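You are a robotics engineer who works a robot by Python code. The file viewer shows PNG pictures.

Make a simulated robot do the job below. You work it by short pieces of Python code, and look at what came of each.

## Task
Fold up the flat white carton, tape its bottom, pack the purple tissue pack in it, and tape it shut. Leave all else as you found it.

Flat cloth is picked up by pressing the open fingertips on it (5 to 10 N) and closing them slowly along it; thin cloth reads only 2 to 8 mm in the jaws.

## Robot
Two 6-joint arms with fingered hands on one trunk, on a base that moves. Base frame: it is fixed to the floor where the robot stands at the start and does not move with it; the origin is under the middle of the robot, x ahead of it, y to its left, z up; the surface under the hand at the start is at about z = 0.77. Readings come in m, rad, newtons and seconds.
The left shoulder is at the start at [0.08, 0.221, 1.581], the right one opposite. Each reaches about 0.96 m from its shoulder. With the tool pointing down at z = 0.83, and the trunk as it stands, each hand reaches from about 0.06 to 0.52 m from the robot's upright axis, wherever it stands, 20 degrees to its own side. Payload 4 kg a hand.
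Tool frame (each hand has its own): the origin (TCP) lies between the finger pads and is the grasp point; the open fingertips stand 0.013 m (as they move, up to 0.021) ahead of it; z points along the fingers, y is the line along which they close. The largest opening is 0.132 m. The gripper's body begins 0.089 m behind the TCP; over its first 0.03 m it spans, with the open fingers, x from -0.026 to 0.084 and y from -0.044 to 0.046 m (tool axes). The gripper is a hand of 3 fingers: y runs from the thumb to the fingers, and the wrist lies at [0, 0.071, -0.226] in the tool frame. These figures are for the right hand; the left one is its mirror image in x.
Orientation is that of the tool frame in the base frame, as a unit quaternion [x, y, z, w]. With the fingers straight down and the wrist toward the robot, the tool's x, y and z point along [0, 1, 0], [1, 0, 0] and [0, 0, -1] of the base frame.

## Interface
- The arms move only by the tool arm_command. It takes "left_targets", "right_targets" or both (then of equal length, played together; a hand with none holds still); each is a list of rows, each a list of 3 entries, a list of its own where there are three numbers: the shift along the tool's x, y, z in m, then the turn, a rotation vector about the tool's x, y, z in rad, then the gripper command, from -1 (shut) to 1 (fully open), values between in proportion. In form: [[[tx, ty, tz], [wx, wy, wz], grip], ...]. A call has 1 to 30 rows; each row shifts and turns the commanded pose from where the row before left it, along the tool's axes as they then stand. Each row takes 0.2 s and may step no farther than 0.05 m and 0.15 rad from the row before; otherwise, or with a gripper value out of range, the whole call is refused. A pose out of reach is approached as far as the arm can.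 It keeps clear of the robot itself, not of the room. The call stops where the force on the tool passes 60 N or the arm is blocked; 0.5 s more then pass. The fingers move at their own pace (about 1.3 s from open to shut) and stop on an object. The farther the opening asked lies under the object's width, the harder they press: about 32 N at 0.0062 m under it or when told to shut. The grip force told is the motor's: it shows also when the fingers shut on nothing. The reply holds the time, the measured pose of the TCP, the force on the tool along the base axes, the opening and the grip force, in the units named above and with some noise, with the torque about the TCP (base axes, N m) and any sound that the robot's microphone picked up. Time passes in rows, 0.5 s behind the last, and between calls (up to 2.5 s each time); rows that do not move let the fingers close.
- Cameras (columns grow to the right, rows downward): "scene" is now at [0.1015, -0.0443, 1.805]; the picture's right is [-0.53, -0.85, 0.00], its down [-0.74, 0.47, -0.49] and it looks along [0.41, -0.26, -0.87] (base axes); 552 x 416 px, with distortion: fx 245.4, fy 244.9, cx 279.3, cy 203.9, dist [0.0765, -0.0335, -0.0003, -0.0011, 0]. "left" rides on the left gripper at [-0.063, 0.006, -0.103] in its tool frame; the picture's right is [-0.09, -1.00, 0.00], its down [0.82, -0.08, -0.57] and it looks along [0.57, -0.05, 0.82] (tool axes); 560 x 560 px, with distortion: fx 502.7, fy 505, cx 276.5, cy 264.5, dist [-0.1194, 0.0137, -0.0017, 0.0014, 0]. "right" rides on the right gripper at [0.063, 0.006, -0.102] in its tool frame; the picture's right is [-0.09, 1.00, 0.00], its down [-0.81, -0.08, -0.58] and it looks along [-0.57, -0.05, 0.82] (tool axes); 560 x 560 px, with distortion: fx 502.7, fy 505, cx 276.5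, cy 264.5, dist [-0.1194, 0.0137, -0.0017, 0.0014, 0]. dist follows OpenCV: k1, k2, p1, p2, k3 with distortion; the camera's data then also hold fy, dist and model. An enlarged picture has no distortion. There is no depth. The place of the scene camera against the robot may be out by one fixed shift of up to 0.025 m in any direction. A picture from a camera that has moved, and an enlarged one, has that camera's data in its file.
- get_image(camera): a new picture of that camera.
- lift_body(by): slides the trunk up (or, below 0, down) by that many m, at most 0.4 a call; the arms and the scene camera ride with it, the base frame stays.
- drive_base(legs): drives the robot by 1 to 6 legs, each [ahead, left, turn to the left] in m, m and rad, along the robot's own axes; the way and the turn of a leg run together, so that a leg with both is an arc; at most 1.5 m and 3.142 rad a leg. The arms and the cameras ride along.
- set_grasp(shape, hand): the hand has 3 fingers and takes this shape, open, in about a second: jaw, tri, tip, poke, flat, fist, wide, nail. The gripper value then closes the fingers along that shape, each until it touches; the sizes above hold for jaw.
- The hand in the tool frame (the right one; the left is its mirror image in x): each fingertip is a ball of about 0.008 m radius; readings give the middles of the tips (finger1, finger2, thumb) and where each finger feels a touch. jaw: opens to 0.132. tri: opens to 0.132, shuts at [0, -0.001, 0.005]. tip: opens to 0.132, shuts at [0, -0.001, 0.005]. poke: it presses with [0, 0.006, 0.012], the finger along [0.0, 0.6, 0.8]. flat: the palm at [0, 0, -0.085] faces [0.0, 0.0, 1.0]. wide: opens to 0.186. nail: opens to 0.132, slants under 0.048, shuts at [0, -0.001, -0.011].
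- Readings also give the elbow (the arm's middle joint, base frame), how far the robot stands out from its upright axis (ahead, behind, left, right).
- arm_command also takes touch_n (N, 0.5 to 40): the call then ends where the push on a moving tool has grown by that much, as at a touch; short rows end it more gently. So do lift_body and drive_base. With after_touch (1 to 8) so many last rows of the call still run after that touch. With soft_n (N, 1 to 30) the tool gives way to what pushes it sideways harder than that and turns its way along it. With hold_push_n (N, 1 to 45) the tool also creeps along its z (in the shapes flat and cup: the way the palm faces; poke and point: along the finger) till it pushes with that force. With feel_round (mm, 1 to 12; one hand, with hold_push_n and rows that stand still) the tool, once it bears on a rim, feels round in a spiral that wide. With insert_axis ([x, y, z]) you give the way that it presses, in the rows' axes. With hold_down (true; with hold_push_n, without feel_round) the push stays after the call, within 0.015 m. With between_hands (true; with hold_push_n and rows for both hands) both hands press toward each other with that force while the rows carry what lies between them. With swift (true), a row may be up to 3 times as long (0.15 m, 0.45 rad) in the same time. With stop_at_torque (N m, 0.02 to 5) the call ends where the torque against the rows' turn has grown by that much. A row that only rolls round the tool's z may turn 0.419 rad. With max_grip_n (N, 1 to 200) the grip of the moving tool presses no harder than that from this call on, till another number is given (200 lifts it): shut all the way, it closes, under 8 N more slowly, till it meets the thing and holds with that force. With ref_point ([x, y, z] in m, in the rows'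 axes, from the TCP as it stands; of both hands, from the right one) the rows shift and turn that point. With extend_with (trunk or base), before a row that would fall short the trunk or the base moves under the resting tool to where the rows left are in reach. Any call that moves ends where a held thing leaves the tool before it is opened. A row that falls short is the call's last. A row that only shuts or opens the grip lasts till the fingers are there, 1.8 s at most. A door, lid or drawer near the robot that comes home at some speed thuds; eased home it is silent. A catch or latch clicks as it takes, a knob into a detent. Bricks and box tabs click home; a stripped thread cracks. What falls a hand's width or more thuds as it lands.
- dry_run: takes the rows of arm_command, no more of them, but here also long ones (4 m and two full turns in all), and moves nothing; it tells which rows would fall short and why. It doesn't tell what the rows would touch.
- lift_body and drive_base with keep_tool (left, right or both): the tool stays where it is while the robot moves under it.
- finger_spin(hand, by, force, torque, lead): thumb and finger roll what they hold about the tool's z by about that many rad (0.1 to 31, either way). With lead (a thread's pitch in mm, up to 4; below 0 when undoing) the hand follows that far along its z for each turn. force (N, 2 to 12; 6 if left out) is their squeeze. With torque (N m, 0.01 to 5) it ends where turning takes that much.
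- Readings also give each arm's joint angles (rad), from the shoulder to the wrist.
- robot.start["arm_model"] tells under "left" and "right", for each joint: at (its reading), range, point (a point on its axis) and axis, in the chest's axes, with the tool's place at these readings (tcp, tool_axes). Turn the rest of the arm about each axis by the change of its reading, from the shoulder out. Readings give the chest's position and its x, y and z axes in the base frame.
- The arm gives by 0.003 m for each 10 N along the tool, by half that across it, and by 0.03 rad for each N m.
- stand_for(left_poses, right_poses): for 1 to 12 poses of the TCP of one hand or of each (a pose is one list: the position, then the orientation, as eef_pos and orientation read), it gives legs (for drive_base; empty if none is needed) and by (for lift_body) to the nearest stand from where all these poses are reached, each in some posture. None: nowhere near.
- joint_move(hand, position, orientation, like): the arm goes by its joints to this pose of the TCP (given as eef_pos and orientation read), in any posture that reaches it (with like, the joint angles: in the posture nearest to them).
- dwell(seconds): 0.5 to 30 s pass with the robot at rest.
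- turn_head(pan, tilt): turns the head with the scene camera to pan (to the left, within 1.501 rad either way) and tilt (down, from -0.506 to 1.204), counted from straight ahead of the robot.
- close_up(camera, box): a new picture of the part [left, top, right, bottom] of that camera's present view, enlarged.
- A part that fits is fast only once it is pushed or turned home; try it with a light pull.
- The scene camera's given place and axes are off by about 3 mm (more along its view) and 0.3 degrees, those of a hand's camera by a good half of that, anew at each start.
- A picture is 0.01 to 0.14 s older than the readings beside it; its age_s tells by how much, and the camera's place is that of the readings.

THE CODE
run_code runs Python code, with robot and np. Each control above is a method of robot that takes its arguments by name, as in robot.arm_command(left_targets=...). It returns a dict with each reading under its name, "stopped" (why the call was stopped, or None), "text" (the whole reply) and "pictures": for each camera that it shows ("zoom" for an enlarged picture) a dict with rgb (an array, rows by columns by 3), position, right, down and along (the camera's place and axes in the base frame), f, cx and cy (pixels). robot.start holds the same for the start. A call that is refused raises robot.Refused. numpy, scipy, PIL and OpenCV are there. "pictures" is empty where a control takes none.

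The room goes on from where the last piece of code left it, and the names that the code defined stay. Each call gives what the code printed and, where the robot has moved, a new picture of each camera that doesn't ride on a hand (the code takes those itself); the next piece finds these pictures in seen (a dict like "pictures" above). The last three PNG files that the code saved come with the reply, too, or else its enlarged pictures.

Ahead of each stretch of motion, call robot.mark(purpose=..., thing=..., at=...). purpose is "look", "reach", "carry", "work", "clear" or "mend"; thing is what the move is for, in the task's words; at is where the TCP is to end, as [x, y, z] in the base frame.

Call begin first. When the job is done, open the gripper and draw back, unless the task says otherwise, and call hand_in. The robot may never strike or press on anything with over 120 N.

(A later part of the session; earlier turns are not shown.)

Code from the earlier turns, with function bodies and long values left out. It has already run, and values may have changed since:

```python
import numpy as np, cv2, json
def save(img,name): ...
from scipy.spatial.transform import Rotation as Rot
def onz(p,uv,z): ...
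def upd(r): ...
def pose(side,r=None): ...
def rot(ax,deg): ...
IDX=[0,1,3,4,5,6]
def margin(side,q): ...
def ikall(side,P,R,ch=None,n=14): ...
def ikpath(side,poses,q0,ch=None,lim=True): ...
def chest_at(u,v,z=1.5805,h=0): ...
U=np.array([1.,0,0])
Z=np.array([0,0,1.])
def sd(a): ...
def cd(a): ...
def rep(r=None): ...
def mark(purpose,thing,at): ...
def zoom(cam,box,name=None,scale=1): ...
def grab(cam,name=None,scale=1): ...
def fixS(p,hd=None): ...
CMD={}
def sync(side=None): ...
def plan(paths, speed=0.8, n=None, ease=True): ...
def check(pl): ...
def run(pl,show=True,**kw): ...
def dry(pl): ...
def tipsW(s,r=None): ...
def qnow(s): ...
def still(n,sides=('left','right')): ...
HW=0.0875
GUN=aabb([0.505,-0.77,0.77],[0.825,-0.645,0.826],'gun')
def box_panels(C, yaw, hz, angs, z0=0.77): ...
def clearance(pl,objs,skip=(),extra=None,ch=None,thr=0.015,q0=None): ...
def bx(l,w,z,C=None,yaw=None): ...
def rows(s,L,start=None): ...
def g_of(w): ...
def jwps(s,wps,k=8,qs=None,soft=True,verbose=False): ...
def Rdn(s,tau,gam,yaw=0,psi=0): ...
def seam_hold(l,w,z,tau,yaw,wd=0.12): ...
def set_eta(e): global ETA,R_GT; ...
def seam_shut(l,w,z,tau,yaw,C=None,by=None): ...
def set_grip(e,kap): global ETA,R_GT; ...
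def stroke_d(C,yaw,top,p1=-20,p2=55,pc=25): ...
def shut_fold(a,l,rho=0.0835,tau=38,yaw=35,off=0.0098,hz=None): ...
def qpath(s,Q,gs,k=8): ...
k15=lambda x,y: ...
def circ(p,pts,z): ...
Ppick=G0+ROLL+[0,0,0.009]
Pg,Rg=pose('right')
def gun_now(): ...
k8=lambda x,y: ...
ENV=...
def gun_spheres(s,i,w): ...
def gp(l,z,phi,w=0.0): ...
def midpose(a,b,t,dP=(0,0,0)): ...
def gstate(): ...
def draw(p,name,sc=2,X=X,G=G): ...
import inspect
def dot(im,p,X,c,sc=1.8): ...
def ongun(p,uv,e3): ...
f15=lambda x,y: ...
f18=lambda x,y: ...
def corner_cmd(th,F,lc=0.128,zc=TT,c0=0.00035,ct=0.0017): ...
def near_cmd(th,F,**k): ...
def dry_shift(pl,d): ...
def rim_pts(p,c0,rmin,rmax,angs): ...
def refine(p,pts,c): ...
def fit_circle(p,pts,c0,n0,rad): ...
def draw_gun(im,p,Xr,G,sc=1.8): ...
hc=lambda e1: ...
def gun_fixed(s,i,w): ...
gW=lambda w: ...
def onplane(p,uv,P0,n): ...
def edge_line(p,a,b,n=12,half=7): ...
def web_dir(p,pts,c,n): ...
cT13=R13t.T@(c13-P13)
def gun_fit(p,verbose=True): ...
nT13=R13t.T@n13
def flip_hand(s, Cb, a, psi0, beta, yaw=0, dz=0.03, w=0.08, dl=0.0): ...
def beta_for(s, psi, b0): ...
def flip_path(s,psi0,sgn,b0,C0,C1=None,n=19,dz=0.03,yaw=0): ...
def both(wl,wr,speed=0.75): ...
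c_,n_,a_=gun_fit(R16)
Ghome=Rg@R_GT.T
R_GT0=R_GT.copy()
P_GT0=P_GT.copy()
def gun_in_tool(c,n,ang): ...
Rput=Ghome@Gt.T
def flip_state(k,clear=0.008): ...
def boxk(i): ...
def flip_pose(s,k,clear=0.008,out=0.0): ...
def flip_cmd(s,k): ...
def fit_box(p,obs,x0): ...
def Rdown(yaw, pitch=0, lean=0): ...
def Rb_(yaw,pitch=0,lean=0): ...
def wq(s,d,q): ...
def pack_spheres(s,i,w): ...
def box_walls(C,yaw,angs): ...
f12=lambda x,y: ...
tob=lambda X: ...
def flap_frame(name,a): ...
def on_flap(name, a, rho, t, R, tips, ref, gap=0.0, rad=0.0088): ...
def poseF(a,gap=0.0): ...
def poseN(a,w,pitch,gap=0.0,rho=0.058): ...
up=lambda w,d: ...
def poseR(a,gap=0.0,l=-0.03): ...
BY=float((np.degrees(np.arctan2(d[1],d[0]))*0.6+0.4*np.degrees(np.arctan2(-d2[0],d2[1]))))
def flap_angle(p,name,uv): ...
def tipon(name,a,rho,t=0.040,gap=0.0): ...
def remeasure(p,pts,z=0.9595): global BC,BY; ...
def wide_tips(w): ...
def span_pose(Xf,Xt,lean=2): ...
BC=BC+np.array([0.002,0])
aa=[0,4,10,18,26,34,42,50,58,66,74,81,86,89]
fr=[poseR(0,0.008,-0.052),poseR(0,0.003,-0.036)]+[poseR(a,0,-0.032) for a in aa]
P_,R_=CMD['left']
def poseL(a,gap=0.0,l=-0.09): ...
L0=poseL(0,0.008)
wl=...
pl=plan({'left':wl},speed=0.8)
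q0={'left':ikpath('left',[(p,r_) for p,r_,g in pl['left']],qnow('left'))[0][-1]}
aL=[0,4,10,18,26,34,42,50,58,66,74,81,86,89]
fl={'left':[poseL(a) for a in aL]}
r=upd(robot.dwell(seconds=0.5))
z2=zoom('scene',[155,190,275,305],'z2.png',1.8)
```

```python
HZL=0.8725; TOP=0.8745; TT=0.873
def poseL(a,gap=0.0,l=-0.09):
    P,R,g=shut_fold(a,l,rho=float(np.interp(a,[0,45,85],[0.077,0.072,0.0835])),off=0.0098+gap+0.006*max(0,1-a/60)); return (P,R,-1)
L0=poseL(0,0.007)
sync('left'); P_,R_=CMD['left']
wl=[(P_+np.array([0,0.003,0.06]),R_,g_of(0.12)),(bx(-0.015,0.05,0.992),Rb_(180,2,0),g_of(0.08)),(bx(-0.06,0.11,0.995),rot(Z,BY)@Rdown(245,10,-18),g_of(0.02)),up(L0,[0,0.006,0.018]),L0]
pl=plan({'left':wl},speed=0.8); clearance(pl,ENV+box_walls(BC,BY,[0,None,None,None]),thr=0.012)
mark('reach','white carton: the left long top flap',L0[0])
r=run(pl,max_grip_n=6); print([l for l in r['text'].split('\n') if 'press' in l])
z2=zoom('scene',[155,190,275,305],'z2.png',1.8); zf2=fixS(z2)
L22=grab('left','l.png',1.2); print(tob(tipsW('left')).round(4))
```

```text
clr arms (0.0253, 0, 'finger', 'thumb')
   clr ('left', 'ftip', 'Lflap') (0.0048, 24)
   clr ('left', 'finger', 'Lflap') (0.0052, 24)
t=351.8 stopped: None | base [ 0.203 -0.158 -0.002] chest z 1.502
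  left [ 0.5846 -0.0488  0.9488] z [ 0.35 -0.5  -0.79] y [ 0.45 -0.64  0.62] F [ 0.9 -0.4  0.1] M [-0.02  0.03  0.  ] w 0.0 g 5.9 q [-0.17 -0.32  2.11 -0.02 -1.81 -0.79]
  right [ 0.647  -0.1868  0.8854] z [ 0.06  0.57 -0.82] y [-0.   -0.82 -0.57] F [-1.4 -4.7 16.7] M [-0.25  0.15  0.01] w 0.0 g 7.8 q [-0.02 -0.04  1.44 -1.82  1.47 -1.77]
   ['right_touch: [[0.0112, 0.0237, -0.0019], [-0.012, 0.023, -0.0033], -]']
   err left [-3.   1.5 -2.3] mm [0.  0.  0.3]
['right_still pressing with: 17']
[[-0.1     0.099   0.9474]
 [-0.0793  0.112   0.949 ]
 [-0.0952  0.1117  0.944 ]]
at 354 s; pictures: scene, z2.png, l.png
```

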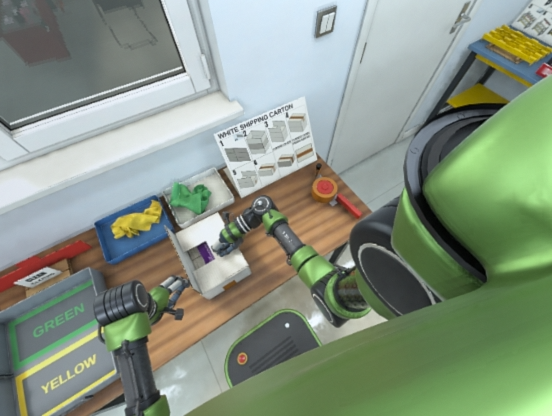

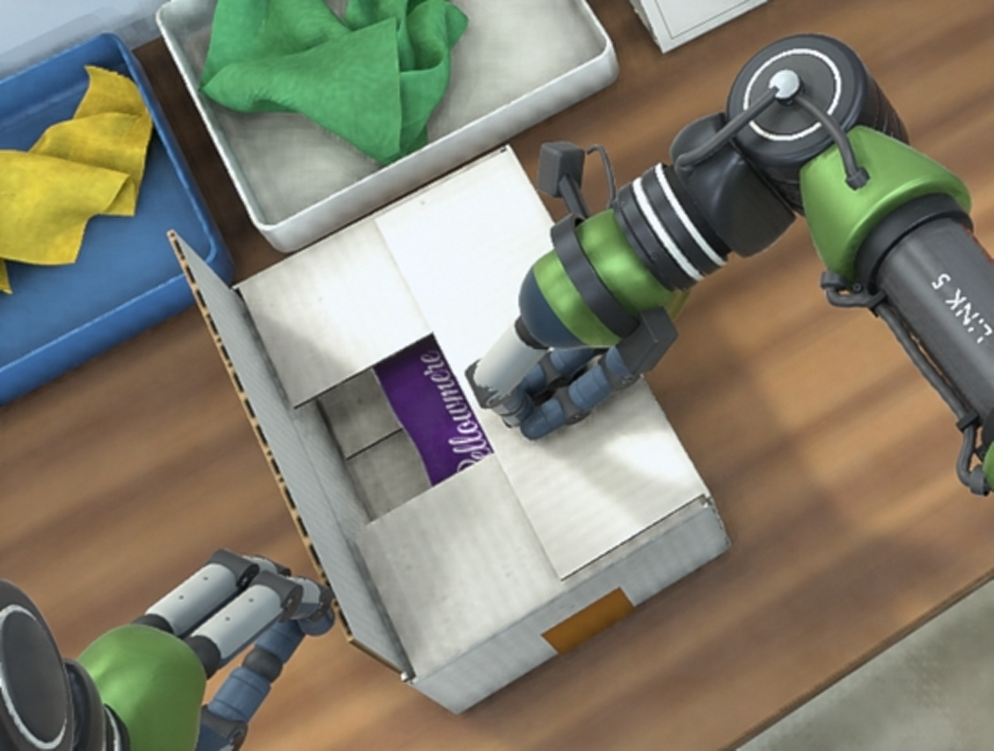

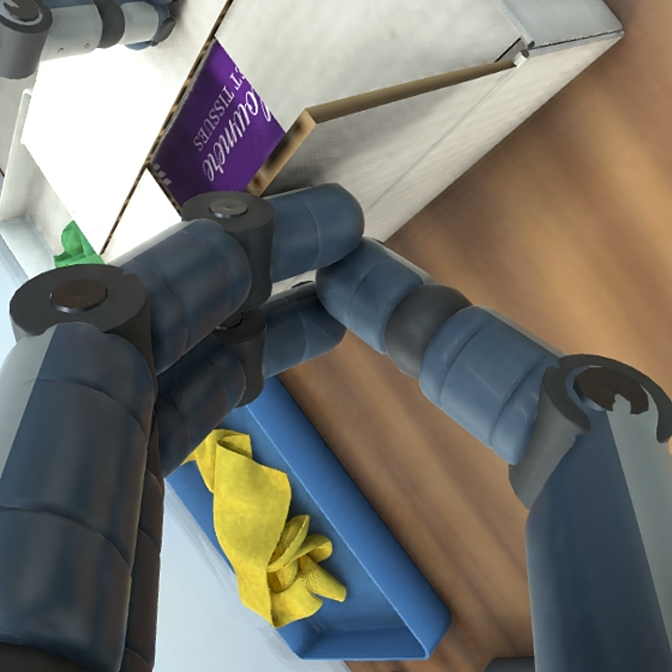

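```python
print('R edge',tob(onz(zf2,[f18(375,216),f18(561,580)],0.873)).round(4).tolist(), tob(onz(L22,[f12(233,2),f12(103,253)],0.873)).round(4).tolist())
sync('left')
aL=[0,4,10,18,26,34,42,50,58,66,74,81,86,89]; fl={'left':[poseL(a,0,-0.088) for a in aL]}
mark('work','white carton: fold the left long top flap',fl['left'][-1][0])
r=run(fl); print([l for l in r['text'].split('\n') if 'press' in l])
z2=zoom('scene',[155,190,275,305],'z2.png',1.8); zf2=fixS(z2)
L22=grab('left','l.png',1.2); print(tob(tipsW('left')).round(4))
```

```text
R edge [[0.127, -0.0026, 0.873], [-0.1186, -0.0017, 0.873]] [[-0.0585, 0.0048, 0.873], [0.1162, 0.003, 0.873]]
t=357.5 stopped: None | base [ 0.203 -0.158 -0.002] chest z 1.502
  left [ 0.5903 -0.1565  0.8873] z [ 0.35 -0.51 -0.79] y [ 0.45 -0.65  0.62] F [0.9 2.1 3.9] M [ 0.04 -0.02  0.  ] w 0.0 g 6.4 q [-0.52 -0.21  1.84 -0.01 -1.66 -0.44]
  right [ 0.6471 -0.1867  0.8854] z [ 0.06  0.57 -0.82] y [-0.   -0.82 -0.57] F [-1.6 -4.6 15.9] M [-0.24  0.15  0.02] w 0.0 g 7.8 q [-0.02 -0.04  1.44 -1.82  1.47 -1.77]
   ['left_touch: [-, -, [-0.0013, -0.0021, 0.0062]]', 'right_touch: [[0.0118, 0.0245, -0.0023], [-0.0122, 0.0237, -0.0027], -]']
   err left [ 0.8 -0.2  2. ] mm [-0.1 -0.1 -0.3]
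['right_still pressing with: 17']
[[-0.0942 -0.0087  0.8859]
 [-0.0734  0.0042  0.8876]
 [-0.088   0.0036  0.8831]]
at 359 s; pictures: scene, z2.png, l.png
```

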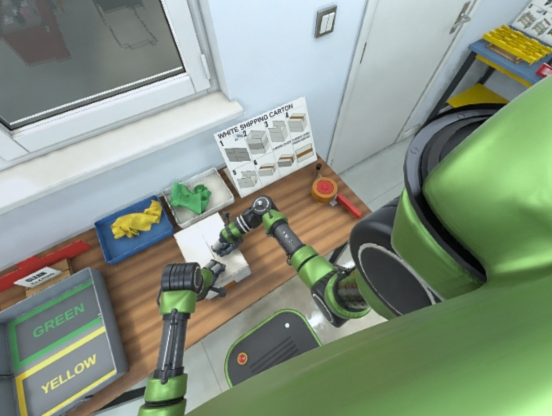

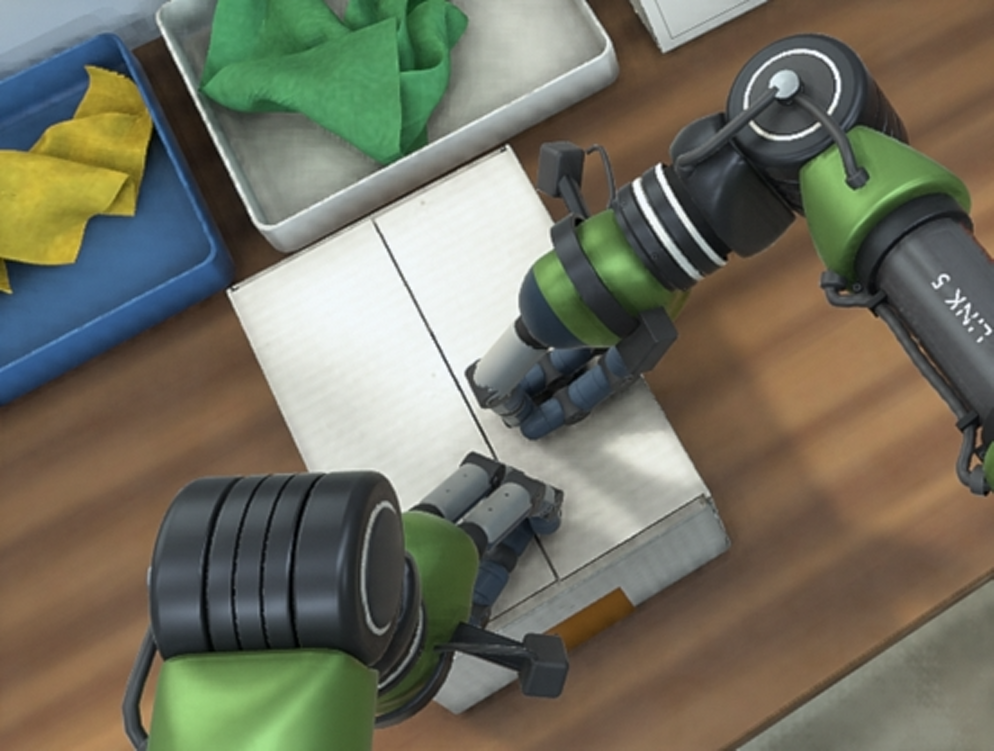

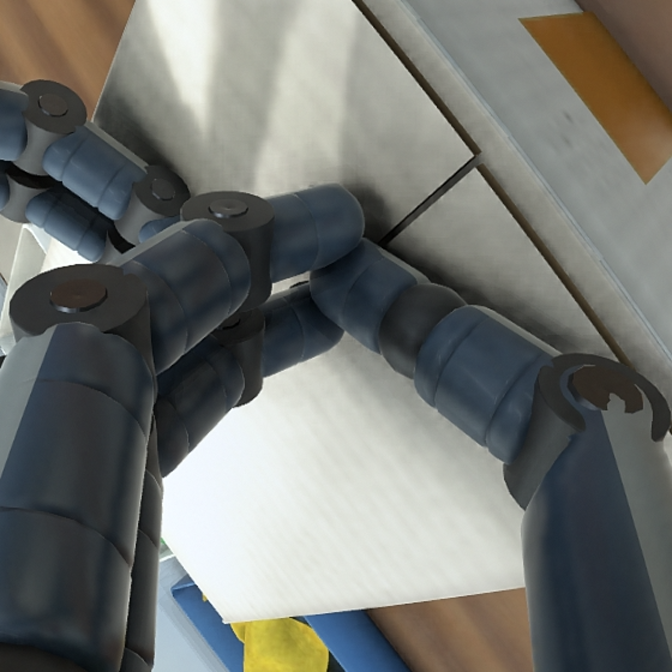

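```python
mark('work','white carton: hold the top flaps shut for taping',CMD['left'][0])
r=run(still(5,('left',)),hold_push_n=19,hold_down=True,insert_axis=[float(x) for x in CMD['left'][1].T@(-Z)]); print([l for l in r['text'].split('\n') if 'press' in l])
print(tob(tipsW('left')).round(4))
R_GT=R_GT0.copy(); P_GT=P_GT0.copy(); GY=0.0; PH1=-11
key=[gp(0.15,0.93,PH1),gp(0.135,TT-0.052,PH1),gp(0.13,0.88,PH1),gp(0.0,0.88,0),gp(-0.125,0.88,40),gp(-0.147,0.872,45),gp(-0.135,TT-0.057,46),gp(-0.135,TT-0.057,26),gp(-0.166,0.87,20,-0.05)]
for ub,vb,zc in ((0.203,-0.158,1.38),(0.203,-0.22,1.38),(0.203,-0.25,1.39),(0.17,-0.158,1.34),(0.17,-0.22,1.34),(0.22,-0.25,1.42)):
    d=np.array([0.203-ub,-0.158-vb,1.502-zc]); ch=chest_at(ub,vb,zc)
    Q,E=ikpath('right',[(p,r_) for p,r_,g in key for _ in range(2)],np.array([0,0.5,0,1.0,-2.1,1.1,0.5]),ch)
    qg=[q for q in ikall('right',Ppick,Rg,ch,n=10) if q[5]>0]; qp=[q for q in ikall('right',Ppick+[0,0,0.09],Rg,ch,n=10) if q[5]>0]
    ql=ikpath('left',[CMD['left']]*2,qnow('left'),ch)
    print((ub,vb,zc),'err %.4f j4min %.2f margin %.2f'%(E[1::2].max(),Q[1::2,3].min(),min(margin('right',q) for q in Q[1::2])),'gun',np.round(qg[0][IDX],2) if qg else None,np.round(qp[0][[3,5]],2) if qp else None,'left',np.round(ql[0][-1][IDX],2),ql[1][-1].round(4))
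    t=robot.dry_run(right_targets=rows('right',[(CMD['right'][0]+[0,0,0.08],CMD['right'][1],-1),(key[3][0]+d+[0,-0.05,0.05],key[3][1],-1)]+[(p+d,r_,g) for p,r_,g in key]))['text']; print('     ',t.split('\n')[0][:170])
```

```text
t=361.2 stopped: None | base [ 0.203 -0.158 -0.002] chest z 1.503
  left [ 0.5895 -0.1557  0.8834] z [ 0.35 -0.51 -0.79] y [ 0.45 -0.65  0.62] F [-2.4  4.9 15.6] M [ 0.02  0.04 -0.04] w 0.0 g 5.3 q [-0.52 -0.22  1.82 -0.01 -1.64 -0.45]
  right [ 0.6471 -0.1866  0.8854] z [ 0.06  0.57 -0.82] y [-0.   -0.82 -0.57] F [-0.7 -5.6 17.1] M [-0.23  0.12  0.05] w 0.0 g 8.0 q [-0.02 -0.04  1.44 -1.82  1.47 -1.77]
   ['left_mean force: [-0.65, 4.22, 11.0]', 'left_touch: [-, -, [-0.0007, -0.0021, 0.0057]]', 'right_mean force: [-1.79, -4.89, 16.08]', 'right_touch: [[0.0107, 0.0243, -0.0025], [-0.0119, 0.0233, -0.0033], -]']
   err left [ 0.1  0.7 -1.9] mm [-0.1 -0.2 -0.3]
['left_still pressing with: 19', 'right_still pressing with: 17']
[[-0.0942 -0.0098  0.8827]
 [-0.0736  0.0039  0.8844]
 [-0.0879  0.0033  0.8839]]
(0.203, -0.158, 1.38) err 0.0002 j4min 0.99 margin 0.29 gun [ 0.84  0.3   1.36 -2.41  1.77 -2.05] [1.59 1.95] left [-0.52 -0.19  2.16 -0.02 -2.   -0.45] 0.0
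      right hand would fall short: row 11 (row 11: the arm would meet the robot's body; short by 0.024 m and 0.035 rad; the last pose is in reach with the trunk moved by -0.6 m
(0.203, -0.22, 1.38) err 0.0002 j4min 0.96 margin 0.28 gun [ 0.75  0.17  1.53 -2.4   1.74 -1.95] [1.75 1.92] left [-0.33 -0.26  2.22 -0.02 -1.99 -0.65] 0.0
      right hand would fall short: row 7, 8, 9, 10, 11 (row 7: the arm would meet the other arm; short by 0.101 m and 0.332 rad; another posture of the arm reaches the last pos
(0.203, -0.25, 1.39) err 0.0002 j4min 0.89 margin 0.31 gun [ 0.7   0.12  1.57 -2.4   1.69 -1.92] [1.79 1.88] left [-0.22 -0.29  2.22 -0.02 -1.95 -0.76] 0.0
      right hand would fall short: row 7, 8, 9, 10, 11 (row 7: the arm would meet the other arm; short by 0.119 m and 0.401 rad; the last pose is in reach with the trunk moved 
(0.17, -0.158, 1.34) err 0.0002 j4min 0.93 margin 0.22 gun [ 0.79  0.37  1.38 -2.39  1.8  -1.96] [1.57 1.97] left [-0.47 -0.07  2.18 -0.02 -2.01 -0.5 ] 0.0485
      every row is in reach
(0.17, -0.22, 1.34) err 0.0002 j4min 0.91 margin 0.21 gun [ 0.7   0.25  1.55 -2.39  1.77 -1.85] [1.74 1.95] left [-0.29 -0.13  2.24 -0.02 -2.01 -0.69] 0.0468
      right hand would fall short: row 7, 8, 9, 10, 11 (row 7: the arm would meet the other arm; short by 0.041 m and 0.14 rad; another posture of the arm reaches the last pose
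(0.22, -0.25, 1.42) err 0.0002 j4min 0.86 margin 0.38 gun [ 0.72  0.09  1.52 -2.41  1.65 -2.  ] [1.77 1.84] left [-0.23 -0.35  2.18 -0.02 -1.85 -0.74] 0.0
      right hand would fall short: row 7, 8, 9, 10, 11 (row 7: the arm would meet the other arm; short by 0.136 m and 0.454 rad; the last pose is in reach with the trunk moved
at 367 s; pictures: scene
```

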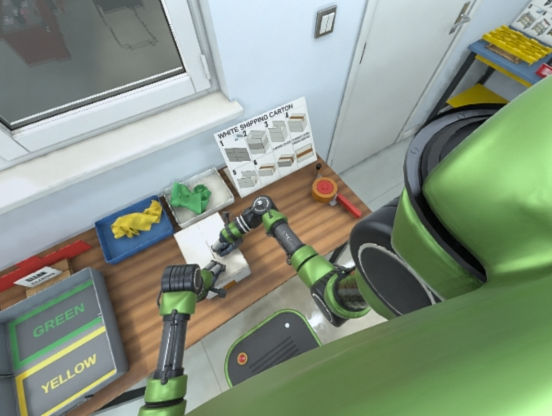

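```python
key=[gp(0.152,0.89,PH1),gp(0.152,TT-0.052,PH1),gp(0.135,TT-0.052,PH1),gp(0.13,0.88,PH1),gp(0.0,0.88,0),gp(-0.125,0.88,40),gp(-0.147,0.872,45),gp(-0.135,TT-0.057,46),gp(-0.135,TT-0.057,26),gp(-0.16,0.83,24,-0.005),gp(-0.16,0.90,12,-0.03)]
for du,zc in ((0,1.502),(0,1.46),(0,1.44),(0,1.42),(-0.03,1.502),(-0.045,1.502)):
    d=np.array([du,0,1.502-zc]); ch=chest_at(0.203-du,-0.158,zc)
    Q,E=ikpath('right',[(p,r_) for p,r_,g in key for _ in range(2)],np.array([0,0.5,0,1.0,-2.1,1.1,0.5]),ch)
    ql=ikpath('left',[CMD['left']]*2,qnow('left'),ch)
    print((du,zc),'err %.4f j4min %.2f margin %.2f'%(E[1::2].max(),Q[1::2,3].min(),min(margin('right',q) for q in Q[1::2])),'left',np.round(ql[0][-1][IDX],2),ql[1][-1].round(4))
    L_=seam_shut(0.0,0.12,1.0,38,25); rr_=[(CMD['right'][0]+[0,0,0.08],CMD['right'][1],-1),(key[4][0]+d+[0,-0.05,0.05],key[4][1],-1)]+[(p+d,r_,g) for p,r_,g in key]
    t=robot.dry_run(right_targets=rows('right',rr_),left_targets=rows('left',[L_]*len(rr_)))['text']; print('     ',t.split('\n')[0][:170])
```

```text
(0, 1.502) err 0.0284 j4min 0.53 margin 0.49 left [-0.52 -0.22  1.84 -0.02 -1.64 -0.44] 0.0
      right hand would fall short: row 4, 5, 6, 7, 8, 9, 10, 11, 12, 13 (row 4: the arm is stretched; short by 0.066 m and 0.0 rad; another posture of the arm reaches the last 
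(0, 1.46) err 0.0074 j4min 0.33 margin 0.29 left [-0.52 -0.22  1.96 -0.02 -1.76 -0.45] 0.0
      right hand would fall short: row 4 (row 4: the arm is stretched; short by 0.021 m and 0.0 rad; another posture of the arm reaches the last pose; with extend_with the robo
(0, 1.44) err 0.0000 j4min 0.44 margin 0.39 left [-0.52 -0.22  2.01 -0.02 -1.82 -0.45] 0.0
      right hand would fall short: row 5, 6, 7, 8, 9, 10, 11, 12, 13 (row 5: joint 3 at its end (1 is at the shoulder); short by 0.01 m and 0.0 rad; another posture of the arm 
(0, 1.42) err 0.0002 j4min 0.64 margin 0.33 left [-0.52 -0.21  2.07 -0.02 -1.88 -0.45] 0.0001
      every row is in reach
(-0.03, 1.502) err 1.4588 j4min 0.03 margin 0.00 left [-0.58 -0.29  1.89 -0.01 -1.63 -0.39] 0.0
      right hand would fall short: row 4, 5 (row 4: the arm is stretched; short by 0.026 m and 0.0 rad; another posture of the arm reaches the last pose; with extend_with the r
(-0.045, 1.502) err 0.0003 j4min 0.21 margin 0.18 left [-0.61 -0.32  1.92 -0.01 -1.62 -0.36] 0.0
      right hand would fall short: row 4, 13 (row 4: the arm is stretched; short by 0.009 m and 0.0 rad; another posture of the arm reaches the last pose; with extend_with the
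at 372 s; pictures: scene
```

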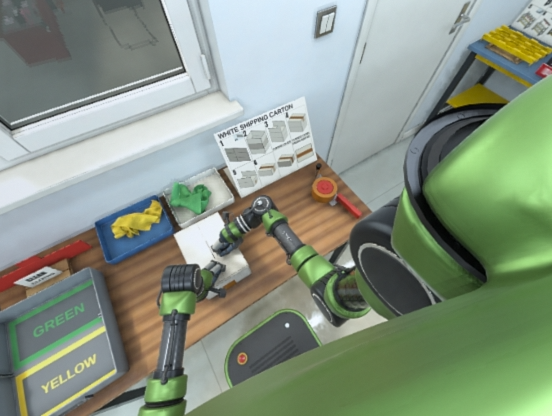

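```python
cT_des=np.array([0.003,0.002,-0.0155])
face=np.array([0.6889,-0.6957,0.8042])+Rput@c_
Pp2=face-Rg@cT_des; print(Pp2)
sync('right'); P_,R_=CMD['right']
wr=jwps('right',[(P_+np.array([0,-0.015,0.035]),R_,-1),(np.array([0.67,-0.42,0.94]),Rdown(-100,10,15),0.0),(Pp2+np.array([0,0,0.092]),Rg,0.94)])
pl=plan({'right':wr},speed=0.8); check(pl); clearance(pl,ENV+[GUN]+box_panels(BC,BY,HZL,[90,90,None,None]),thr=0.012,skip=[(a,b) for a in ('ftip','ttip','thumb','finger') for b in ('body','Lflap','Rflap')]); dry(pl)
mark('reach','tape gun',Pp2)
r=run(pl,max_grip_n=200); print([l for l in r['text'].split('\n') if 'press' in l]); print(tob(tipsW('left')).round(4))
R23=grab('right','r.png',1.2); L23=grab('left','l.png',1.2)
z2=zoom('scene',[155,190,275,305],'z2.png',1.8); zf2=fixS(z2)
```

```text
[ 0.6891 -0.6985  0.804 ]
 check right n 16 maxerr 0.0000 minmargin 0.23 maxdq 0.10 end q [ 0.83  0.33  1.21 -2.42  1.68 -2.12]
   clr arms (0.025, 0, 'finger', 'ftip')
every row is in reach
right fingertips at the last pose, as now bent (base frame): [[0.475, -0.872, 0.886], [0.456, -0.857, 0.881], [0.469, -0.86, 0.884]]
t=378.7 stopped: None | base [ 0.203 -0.158 -0.002] chest z 1.503
  left [ 0.5897 -0.1558  0.8832] z [ 0.35 -0.51 -0.78] y [ 0.44 -0.65  0.62] F [-4.9  5.8 19.3] M [-0.04  0.07 -0.02] w 0.0 g 5.4 q [-0.52 -0.22  1.83 -0.01 -1.64 -0.45]
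  right [ 0.6885 -0.6976  0.886 ] z [ 0.24 -0.09 -0.97] y [-0.34 -0.94  0.  ] F [-0.1 -0.   0.5] M [0.   0.02 0.03] w 0.1276 g 0.0 q [ 0.83  0.32  1.21 -2.42  1.67 -2.14]
   ['left_touch: [[-0.0104, 0.0032, 0.0097], -, [0.0001, -0.0009, 0.0054]]']
   err right [ -0.6   0.8 -10. ] mm [ 0.2  0.1 -0.1]
['left_still pressing with: 19']
[[-0.094  -0.0099  0.8826]
 [-0.0733  0.0037  0.8842]
 [-0.0877  0.0032  0.8837]]
at 379 s; pictures: scene, r.png, l.png, z2.png
```

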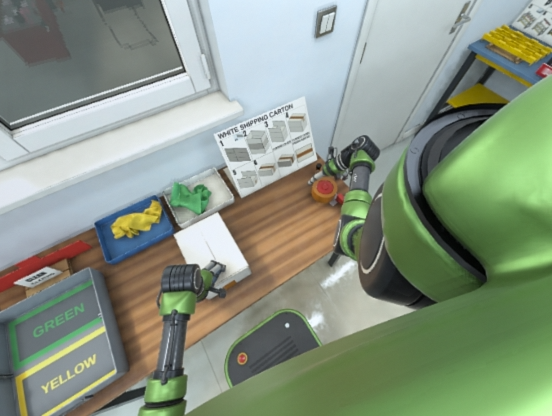

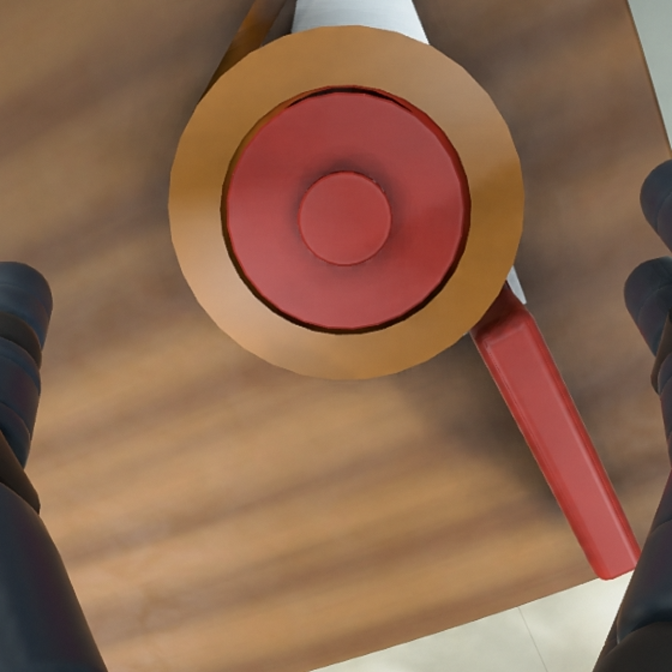

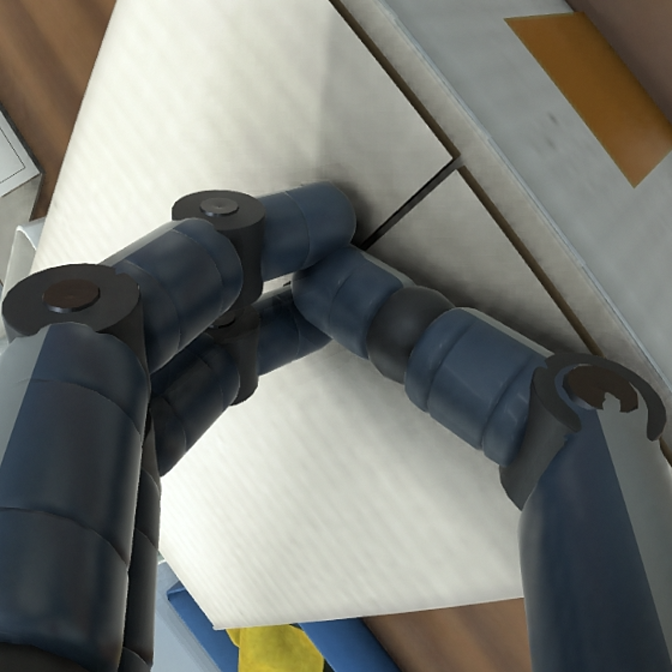

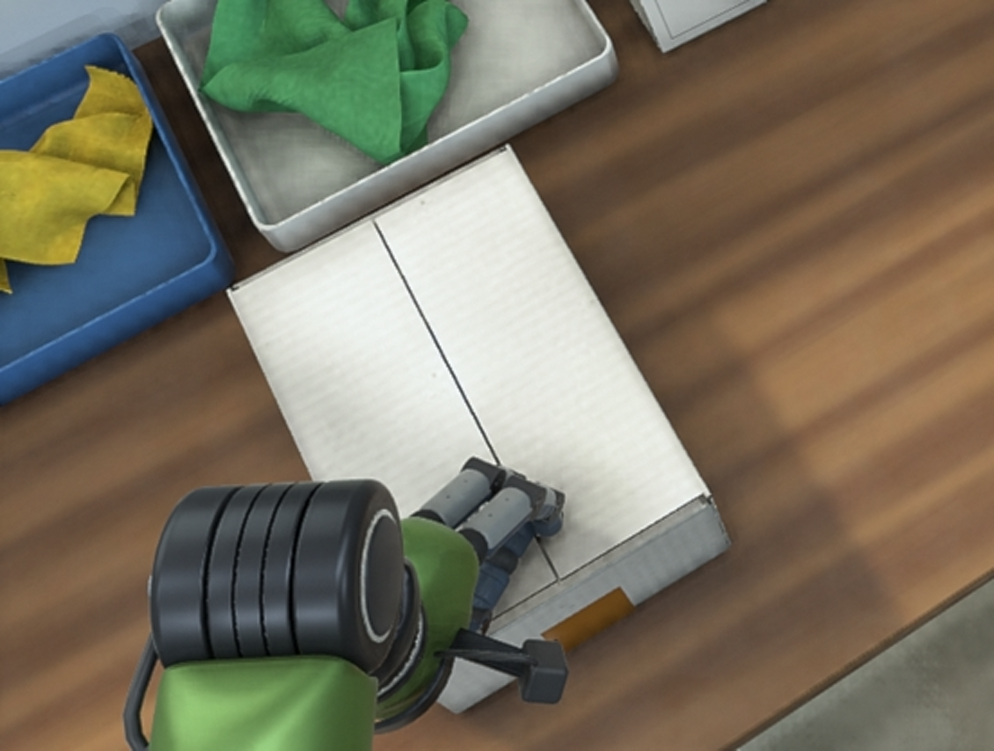

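```python
sync('right')
pts=refine(R23,np.array([f12(*q) for q in [(169,200),(185,130),(235,60),(290,33),(350,24),(420,40),(480,80),(515,140),(524,200),(512,265),(470,330),(410,368),(345,380),(280,367),(220,325),(182,265)]]),np.array(f12(346,202)))
c,n,e=fit_circle(R23,pts,face,Z,0.055); print(c.round(4),n.round(3),e,face.round(4))
for z_ in (0.819,0.823):
    A=onz(R23,pts,z_); s_=np.linalg.lstsq(np.c_[2*A[:,:2],np.ones(len(A))],(A[:,:2]**2).sum(1),rcond=None)[0]; print(z_,s_[:2].round(4),np.sqrt(s_[2]+s_[:2]@s_[:2]).round(4))
d=web_dir(R23,edge_line(R23,f12(203,95),f12(250,8),half=5),c,Z); print('turn',np.degrees(np.arctan2(d@Ghome[:,1],d@Ghome[:,0]))+51.1)
Cn=onz(zf2,[f18(227,291),f18(509,145),f18(709,493)],TT); S_=onz(zf2,[f18(375,222),f18(557,580)],TT); print(tob(Cn).round(4).tolist(),tob(S_).round(4).tolist())
print('seam by left cam',tob(onz(L23,[f12(455,163),f12(367,246)],TT)).round(4).tolist(),'near wall',tob(onz(L23,[f12(372,3),f12(470,145),f12(655,365)],TT-0.002)).round(4).tolist())
```

```text
[ 0.6882 -0.7     0.8175] [-0.024  0.01   1.   ] 0.00011737762709322274 [ 0.6874 -0.6999  0.8198]
0.819 [ 0.6888 -0.7003] 0.0544
0.823 [ 0.6895 -0.7006] 0.0532
turn -1.3312842907352618
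[[0.1281, 0.087, 0.873], [0.1276, -0.0886, 0.873], [-0.1198, -0.0885, 0.873]] [[0.1233, -0.0011, 0.873], [-0.1176, 0.0001, 0.873]]
seam by left cam [[-0.1198, 0.0026, 0.873], [-0.0922, 0.0029, 0.873]] near wall [[-0.1252, -0.0288, 0.871], [-0.1231, 0.0018, 0.871], [-0.1265, 0.0504, 0.871]]
at 379 s; pictures: none, as the robot has not moved
```

```python
face=np.array([0.6885,-0.7001,0.8183]); Rg2=rot(Z,-1.3)@Rg; Pp2=face-Rg2@cT_des; print(Pp2)
mark('reach','tape gun',Pp2)
r=upd(robot.lift_body(by=-0.083,keep_tool='left')); rep(r); sync('right'); print([l for l in r['text'].split('\n') if 'press' in l]); print(tob(tipsW('left')).round(4))
R23=grab('right'); cT_now=pose('right')[1].T@(face-pose('right')[0]); nT_now=nT13; c_,n_,a_=gun_fit(R23)
```

```text
[ 0.6902 -0.6987  0.8025]
t=380.6 stopped: None | base [ 0.203 -0.158 -0.002] chest z 1.420
  left [ 0.5899 -0.156   0.8832] z [ 0.35 -0.51 -0.78] y [ 0.45 -0.64  0.62] F [-4.5  5.  17.7] M [-0.04 -0.   -0.03] w 0.0 g 4.8 q [-0.52 -0.21  2.06 -0.01 -1.88 -0.45]
  right [ 0.6899 -0.697   0.8034] z [ 0.24 -0.09 -0.97] y [-0.34 -0.94 -0.  ] F [ 0.3 -0.2  0.4] M [-0.01  0.01 -0.04] w 0.1276 g 0.0 q [ 0.83  0.32  1.21 -2.42  1.67 -2.14]
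   ['left_touch: [-, -, [-0.0001, -0.002, 0.0059]]']
['left_still pressing with: 19']
[[-0.0938 -0.01    0.8826]
 [-0.0732  0.0036  0.8842]
 [-0.0875  0.003   0.8837]]
roll face (tool) [ 0.0023  0.0043 -0.0162] n [ 0.256 -0.001 -0.967] turn -0.6 deg res 0.0001
at 381 s; pictures: scene
```

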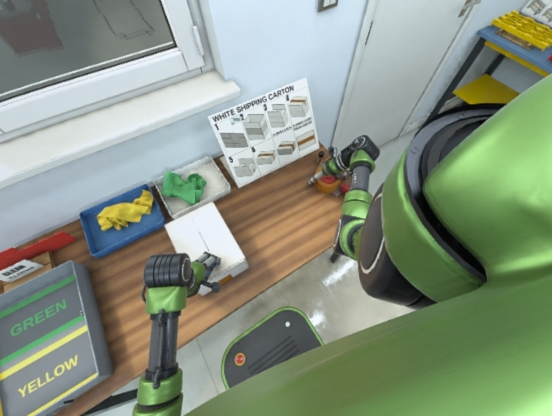

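```python
n0=R_GT0.T[:,2]
def Gt_of(n,ang):
    ax=np.cross(n0,n); Rt=Rot.from_rotvec(ax/np.linalg.norm(ax)*np.arcsin(np.linalg.norm(ax))).as_matrix()
    return Rt@R_GT0.T@rot([0,0,1],ang)
roller13=-R_GT0.T@(P_GT0+R_GT0@np.array([0.004,0.001,-0.001])); RFACE=Gt_of(nT13,0).T@(roller13-cT13); print('roller from the roll face',RFACE.round(4))
P_,R_=CMD['right']; P_=P_+R_@np.array([-0.0005,0.002,0])
mark('reach','tape gun',P_)
r=run({'right':[(P_,R_,0.8),(P_,R_,-1),(P_,R_,-1)]},max_grip_n=200)
print([l for l in r['text'].split('\n') if l.startswith('right_f')])
```

```text
roller from the roll face [ 0.1161 -0.0377 -0.0244]
t=382.5 stopped: None | base [ 0.203 -0.158 -0.002] chest z 1.419
  left [ 0.5899 -0.1561  0.8832] z [ 0.35 -0.51 -0.78] y [ 0.44 -0.65  0.62] F [-3.9  4.6 17.6] M [-0.09  0.02 -0.08] w 0.0 g 5.3 q [-0.52 -0.21  2.06 -0.01 -1.88 -0.45]
  right [ 0.6895 -0.6986  0.8023] z [ 0.24 -0.09 -0.97] y [-0.34 -0.94  0.  ] F [0.2 1.1 0.1] M [-0.15  0.06 -0.07] w 0.0994 g 32.6 q [ 0.83  0.32  1.21 -2.42  1.66 -2.14]
   ['left_mean force: [-2.67, 5.91, 18.22]', 'left_touch: [-, -, [0.0003, -0.0019, 0.0047]]', 'right_mean force: [-0.06, 0.24, -0.02]', 'right_touch: [[0.0125, 0.0527, 0.0048], [-0.0111, 0.053, 0.005], [-0.0006, -0.0523, 0.002]]']
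   err right [ 0.7  0.1 -1. ] mm [-0.2  0.1 -0.2]
['right_finger_force: 32.6', 'right_fingertips: [[0.0123, 0.0578, 0.0062], [-0.0124, 0.058, 0.0048], [-0.0002, -0.0581, 0.0043]]']
at 382 s; pictures: scene
```

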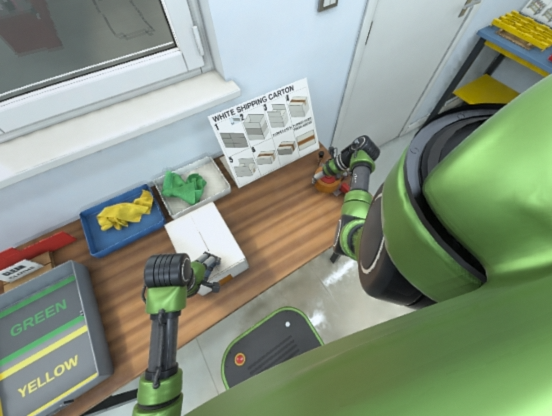

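```python
def set_gun(c,n,ang):
    global P_GT,R_GT,cT_now,nT_now
    Gt=Gt_of(n,ang); roller=c+Gt@RFACE; R_GT=Gt.T; P_GT=-Gt.T@roller; cT_now=c; nT_now=n
_gf=gun_fit
def gun_fit2(p,verbose=True):
    global R_GT
    sv=R_GT; R_GT=R_GT0; c,n,a=_gf(p,verbose); R_GT=sv; return c,n,a
set_gun(c_-np.array([0,0.002,0]),n_,a_); print(P_GT,P_GT0)
BC=np.array([0.6785,-0.159]); BY=-0.1; GY=-0.1
BOXc=box_panels(BC,BY,HZL,[90,90,None,None]); skipL=[(a,b) for a in ('ftip','ttip','thumb','finger') for b in ('body','Lflap','Rflap')]
P_,R_=CMD['right']
Gpre=gp(0.154,0.895,PH1)
wr=jwps('right',[(P_+np.array([-0.005,0.005,0.05]),R_,-1),(np.array([0.68,-0.56,0.96]),rot(U,25)@rot(Z,5)@R_,-1),(np.array([0.78,-0.31,1.03]),rot(U,-14)@gp(0,0,18)[1],-1),Gpre],verbose=True)
pl=plan({'right':wr},speed=0.8); check(pl); clearance(pl,ENV+BOXc,extra=gun_spheres,thr=0.025,skip=skipL); dry(pl)
q0={'right':ikpath('right',[(p,r_) for p,r_,g in pl['right']],qnow('right'))[0][-1]}
print('at wall'); clearance({'right':[gp(0.152,0.86,PH1),gp(0.150,TT-0.052,PH1),gp(0.140,TT-0.052,PH1),gp(0.14,0.86,PH1)]},ENV+BOXc,extra=gun_spheres,thr=0.03,skip=skipL,q0=q0)
print([ (o[3],o[0].round(3).tolist(),o[2].round(3).tolist()) for o in ENV if o[3] in('trays','cloths','card')])
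```

```text
[-0.1136  0.0393  0.0081] [-0.1159  0.0402  0.0029]
  wp 0 [ 0.83  0.3   1.38 -2.4   1.78 -2.03] tilt off 0 deg pos off 0.000
  wp 1 [ 0.79  0.15  1.75 -1.94  1.91 -1.55] tilt off 9 deg pos off 0.000
  wp 2 [ 0.29  0.21  1.69 -2.09  1.28  0.15] tilt off 0 deg pos off 0.000
 check right n 26 maxerr 0.0000 minmargin 0.10 maxdq 0.18 end q [ 0.01  0.59  0.96 -2.13  1.07  0.51]
   clr ('right', 'roller', 'table') (0.013, 0)
   clr ('right', 'teeth', 'table') (0.0148, 0)
   clr ('right', 'roll', 'table') (0.0115, 0)
   clr ('right', 'plate', 'table') (0.0085, 0)
   clr ('right', 'handle', 'table') (0.0227, 0)
   clr arms (0.1488, 19, 'wrist', 'handle')
   clr ('right', 'roller', 'Rflap') (0.0218, 22)
   clr ('right', 'roller', 'body') (0.0243, 23)
every row is in reach
right fingertips at the last pose, as now bent (base frame): [[0.755, -0.393, 1.014], [0.767, -0.391, 1.035], [0.859, -0.422, 0.97]]
at wall
   clr ('right', 'roller', 'body') (0.0, 2)
   clr ('right', 'roller', 'Lflap') (0.009, 3)
   clr ('right', 'roller', 'Rflap') (0.009, 3)
   clr arms (0.1691, 0, 'wrist', 'forearm')
   clr ('right', 'teeth', 'trays') (0.0272, 1)
   clr ('right', 'flange', 'card') (0.0276, 1)
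[('trays', [0.971, -0.07, 0.79], [0.099, 0.27, 0.02]), ('cloths', [0.975, -0.05, 0.802], [0.075, 0.2, 0.032]), ('card', [0.94, -0.58, 0.91], [0.005, 0.225, 0.155])]
at 382 s; pictures: scene
```

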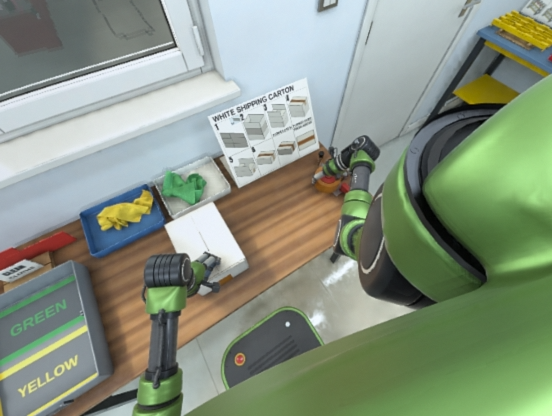

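```python
mark('carry','tape gun: to the far wall for the top strip',Gpre[0])
r=run(pl)
R23=grab('right'); c_,n_,a_=gun_fit2(R23); set_gun(c_,n_,a_); gstate()
z1=zoom('scene',[150,175,226,235],'z1.png',1.8); zf=fixS(z1)
im=cv2.resize(z1['rgb'],None,fx=1.8,fy=1.8,interpolation=cv2.INTER_CUBIC).copy()
for l in np.arange(0.04,0.129,0.011):
    for w in (-HW,0,HW): dot(im,zf,bx(l,w,TT),(0,0,255))
X,G=gun_now()
for a in range(0,360,30):
    for w in (-0.026,0.026): dot(im,zf,X+G@np.array([0.012*cd(a),0.012*sd(a),w]),(0,255,0))
save(im,'z1.png')
```

```text
t=388.8 stopped: None | base [ 0.203 -0.158 -0.002] chest z 1.419
  left [ 0.59   -0.1561  0.8831] z [ 0.35 -0.52 -0.78] y [ 0.45 -0.65  0.62] F [-5.3  2.  18.4] M [-0.12  0.07 -0.06] w 0.0 g 4.6 q [-0.52 -0.21  2.06 -0.01 -1.88 -0.45]
  right [ 0.892  -0.1678  0.9972] z [-0.12  0.97 -0.23] y [-0.88  0.    0.47] F [-0.2  0.3 -3.7] M [-0.03 -0.06 -0.01] w 0.0989 g 32.0 q [ 0.01  0.56  1.   -2.14  1.08  0.53]
   ['left_touch: [[-0.0103, 0.0037, 0.0105], -, [0.0002, -0.0018, 0.0057]]', 'right_touch: [[0.0127, 0.0531, 0.0051], [-0.011, 0.0538, 0.0049], [-0.0008, -0.0524, 0.0031]]']
   err right [-0.7 -0.3 -1.9] mm [-0.1  0.2  0.1]
roll face (tool) [ 0.0034  0.0004 -0.0173] n [ 0.247  0.018 -0.969] turn 6.2 deg res 0.0001
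roller l,w,z [ 0.1675 -0.0031  0.8851] F(l,w,z) [-0.2  0.3  0.3] left F [-5.3  2.  18.4] []
at 389 s; pictures: scene, z1.png
```

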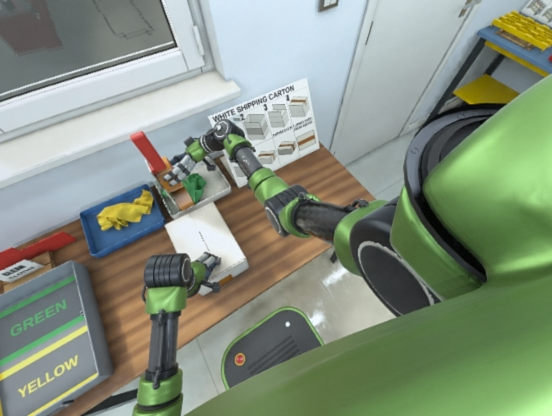

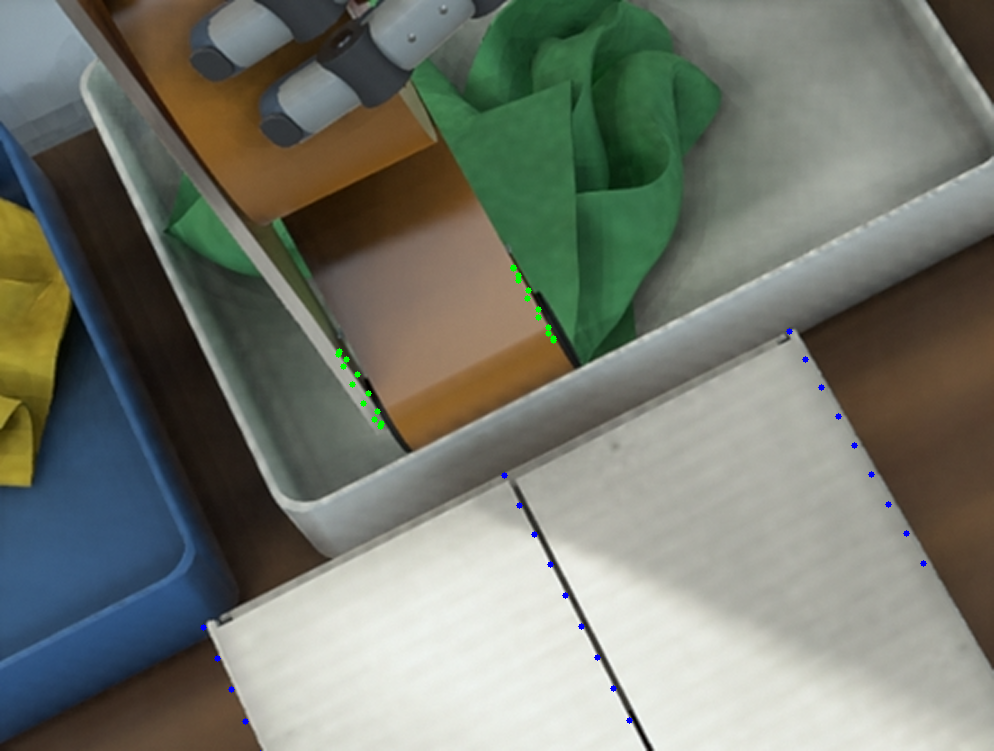

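```python
zr=zoom('right',[10,0,170,160],'zr.png',1.5)
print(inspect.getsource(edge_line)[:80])
```

```text
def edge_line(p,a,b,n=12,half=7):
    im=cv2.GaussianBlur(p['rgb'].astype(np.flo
at 389 s; pictures: zr.png
```

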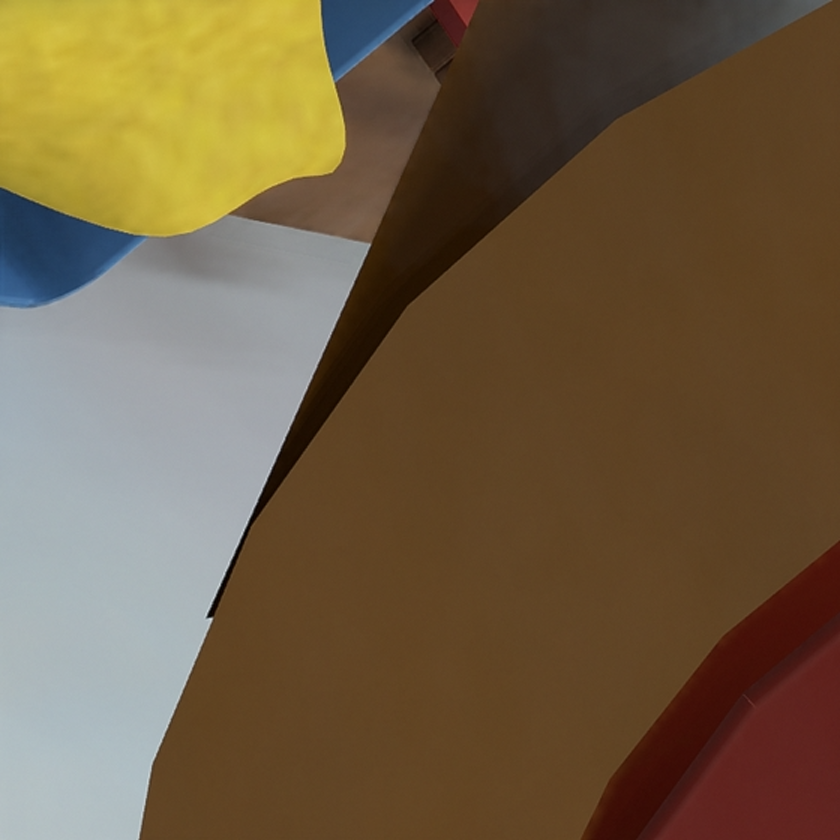

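```python
def turn_from(p,uv,c,n):
    P_,R_=pose('right'); d=web_dir(p,np.array(uv),P_+R_@c,R_@n); G=R_@R_GT0.T; return np.degrees(np.arctan2(d@G[:,1],d@G[:,0]))+51.0
a_=turn_from(zr,[f15(206,617),f15(370,243),f15(477,0)],c_,n_); print(a_); set_gun(c_,n_,a_); gstate()
im=cv2.resize(z1['rgb'],None,fx=1.8,fy=1.8,interpolation=cv2.INTER_CUBIC).copy(); X,G=gun_now()
for a in range(0,360,30):
    for w in (-0.026,0.026): dot(im,zf,X+G@np.array([0.012*cd(a),0.012*sd(a),w]),(0,255,0))
save(im,'z1.png')
```

```text
-3.8535879814028178
roller l,w,z [ 0.1485 -0.0026  0.8949] F(l,w,z) [-0.2  0.3  0.3] left F [-5.3  2.  18.4] []
at 389 s; pictures: z1.png
```

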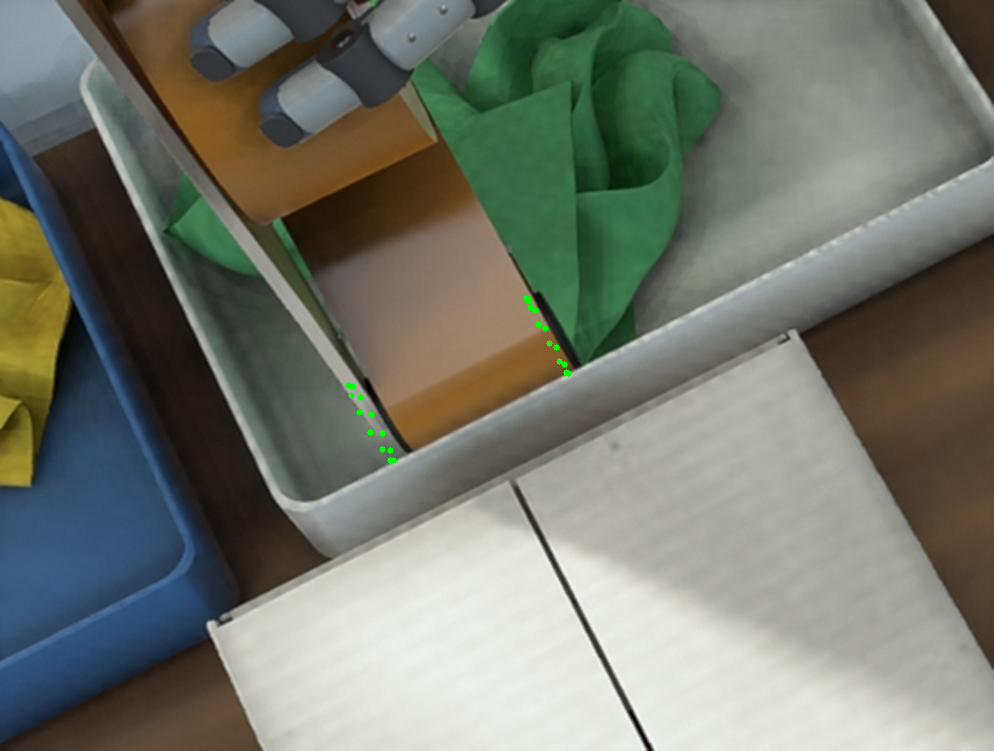

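```python
P_GT=P_GT-np.array([0,0,0.003]); sync('right')
pl=plan({'right':[gp(0.151,0.87,PH1),gp(0.149,TT-0.044,PH1),gp(0.146,TT-0.049,PH1)]},n=7); check(pl)
mark('work','tape gun: stick the tape on the far wall',pl['right'][-1][0])
r=run(pl,show=False); gstate()
r=run(plan({'right':[gp(0.130,TT-0.049,PH1)]},n=4,ease=False),touch_n=5); gstate()
```

```text
check right n 7 maxerr 0.0000 minmargin 0.65 maxdq 0.07 end q [ 0.01  0.62  0.68 -1.93  0.95  0.18]
roller l,w,z [ 0.147  -0.0006  0.8257] F(l,w,z) [-0.1 -0.7  0.1] left F [-4.7  2.4 18.3] []
t=392.1 stopped: stopped in row 4 (right hand): the force on the tool changed by as much as was asked; the commanded pose now lies on the row's line, as far along as the tool got | base [ 0.203 -0.158 -0.002] chest z 1.419
  left [ 0.5896 -0.1556  0.8814] z [ 0.35 -0.52 -0.78] y [ 0.45 -0.65  0.62] F [-6.3  2.7 19. ] M [-0.12  0.06 -0.03] w 0.0 g 5.2 q [-0.52 -0.21  2.06 -0.01 -1.88 -0.45]
  right [ 0.8773 -0.1633  0.9334] z [-0.11  0.97 -0.22] y [-0.92 -0.01  0.4 ] F [ 1.3 -0.  -4.5] M [-0.04 -0.19  0.01] w 0.0977 g 32.6 q [ 0.01  0.55  0.81 -1.96  0.96  0.23]
   ['left_touch: [[-0.0105, 0.0041, 0.0097], -, [0.0003, -0.0024, 0.0047]]', 'right_touch: [[0.0122, 0.0527, 0.0054], [-0.0116, 0.052, 0.0053], [0.0002, -0.0532, 0.0028]]']
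   err right [10.  -0.2  3.5] mm [-0.  -1.2 -0.4]
roller l,w,z [0.1422 0.0002 0.8263] F(l,w,z) [ 1.3 -0.  -0.5] left F [-6.3  2.7 19. ] ['heard: rip']
at 392 s; pictures: scene
```

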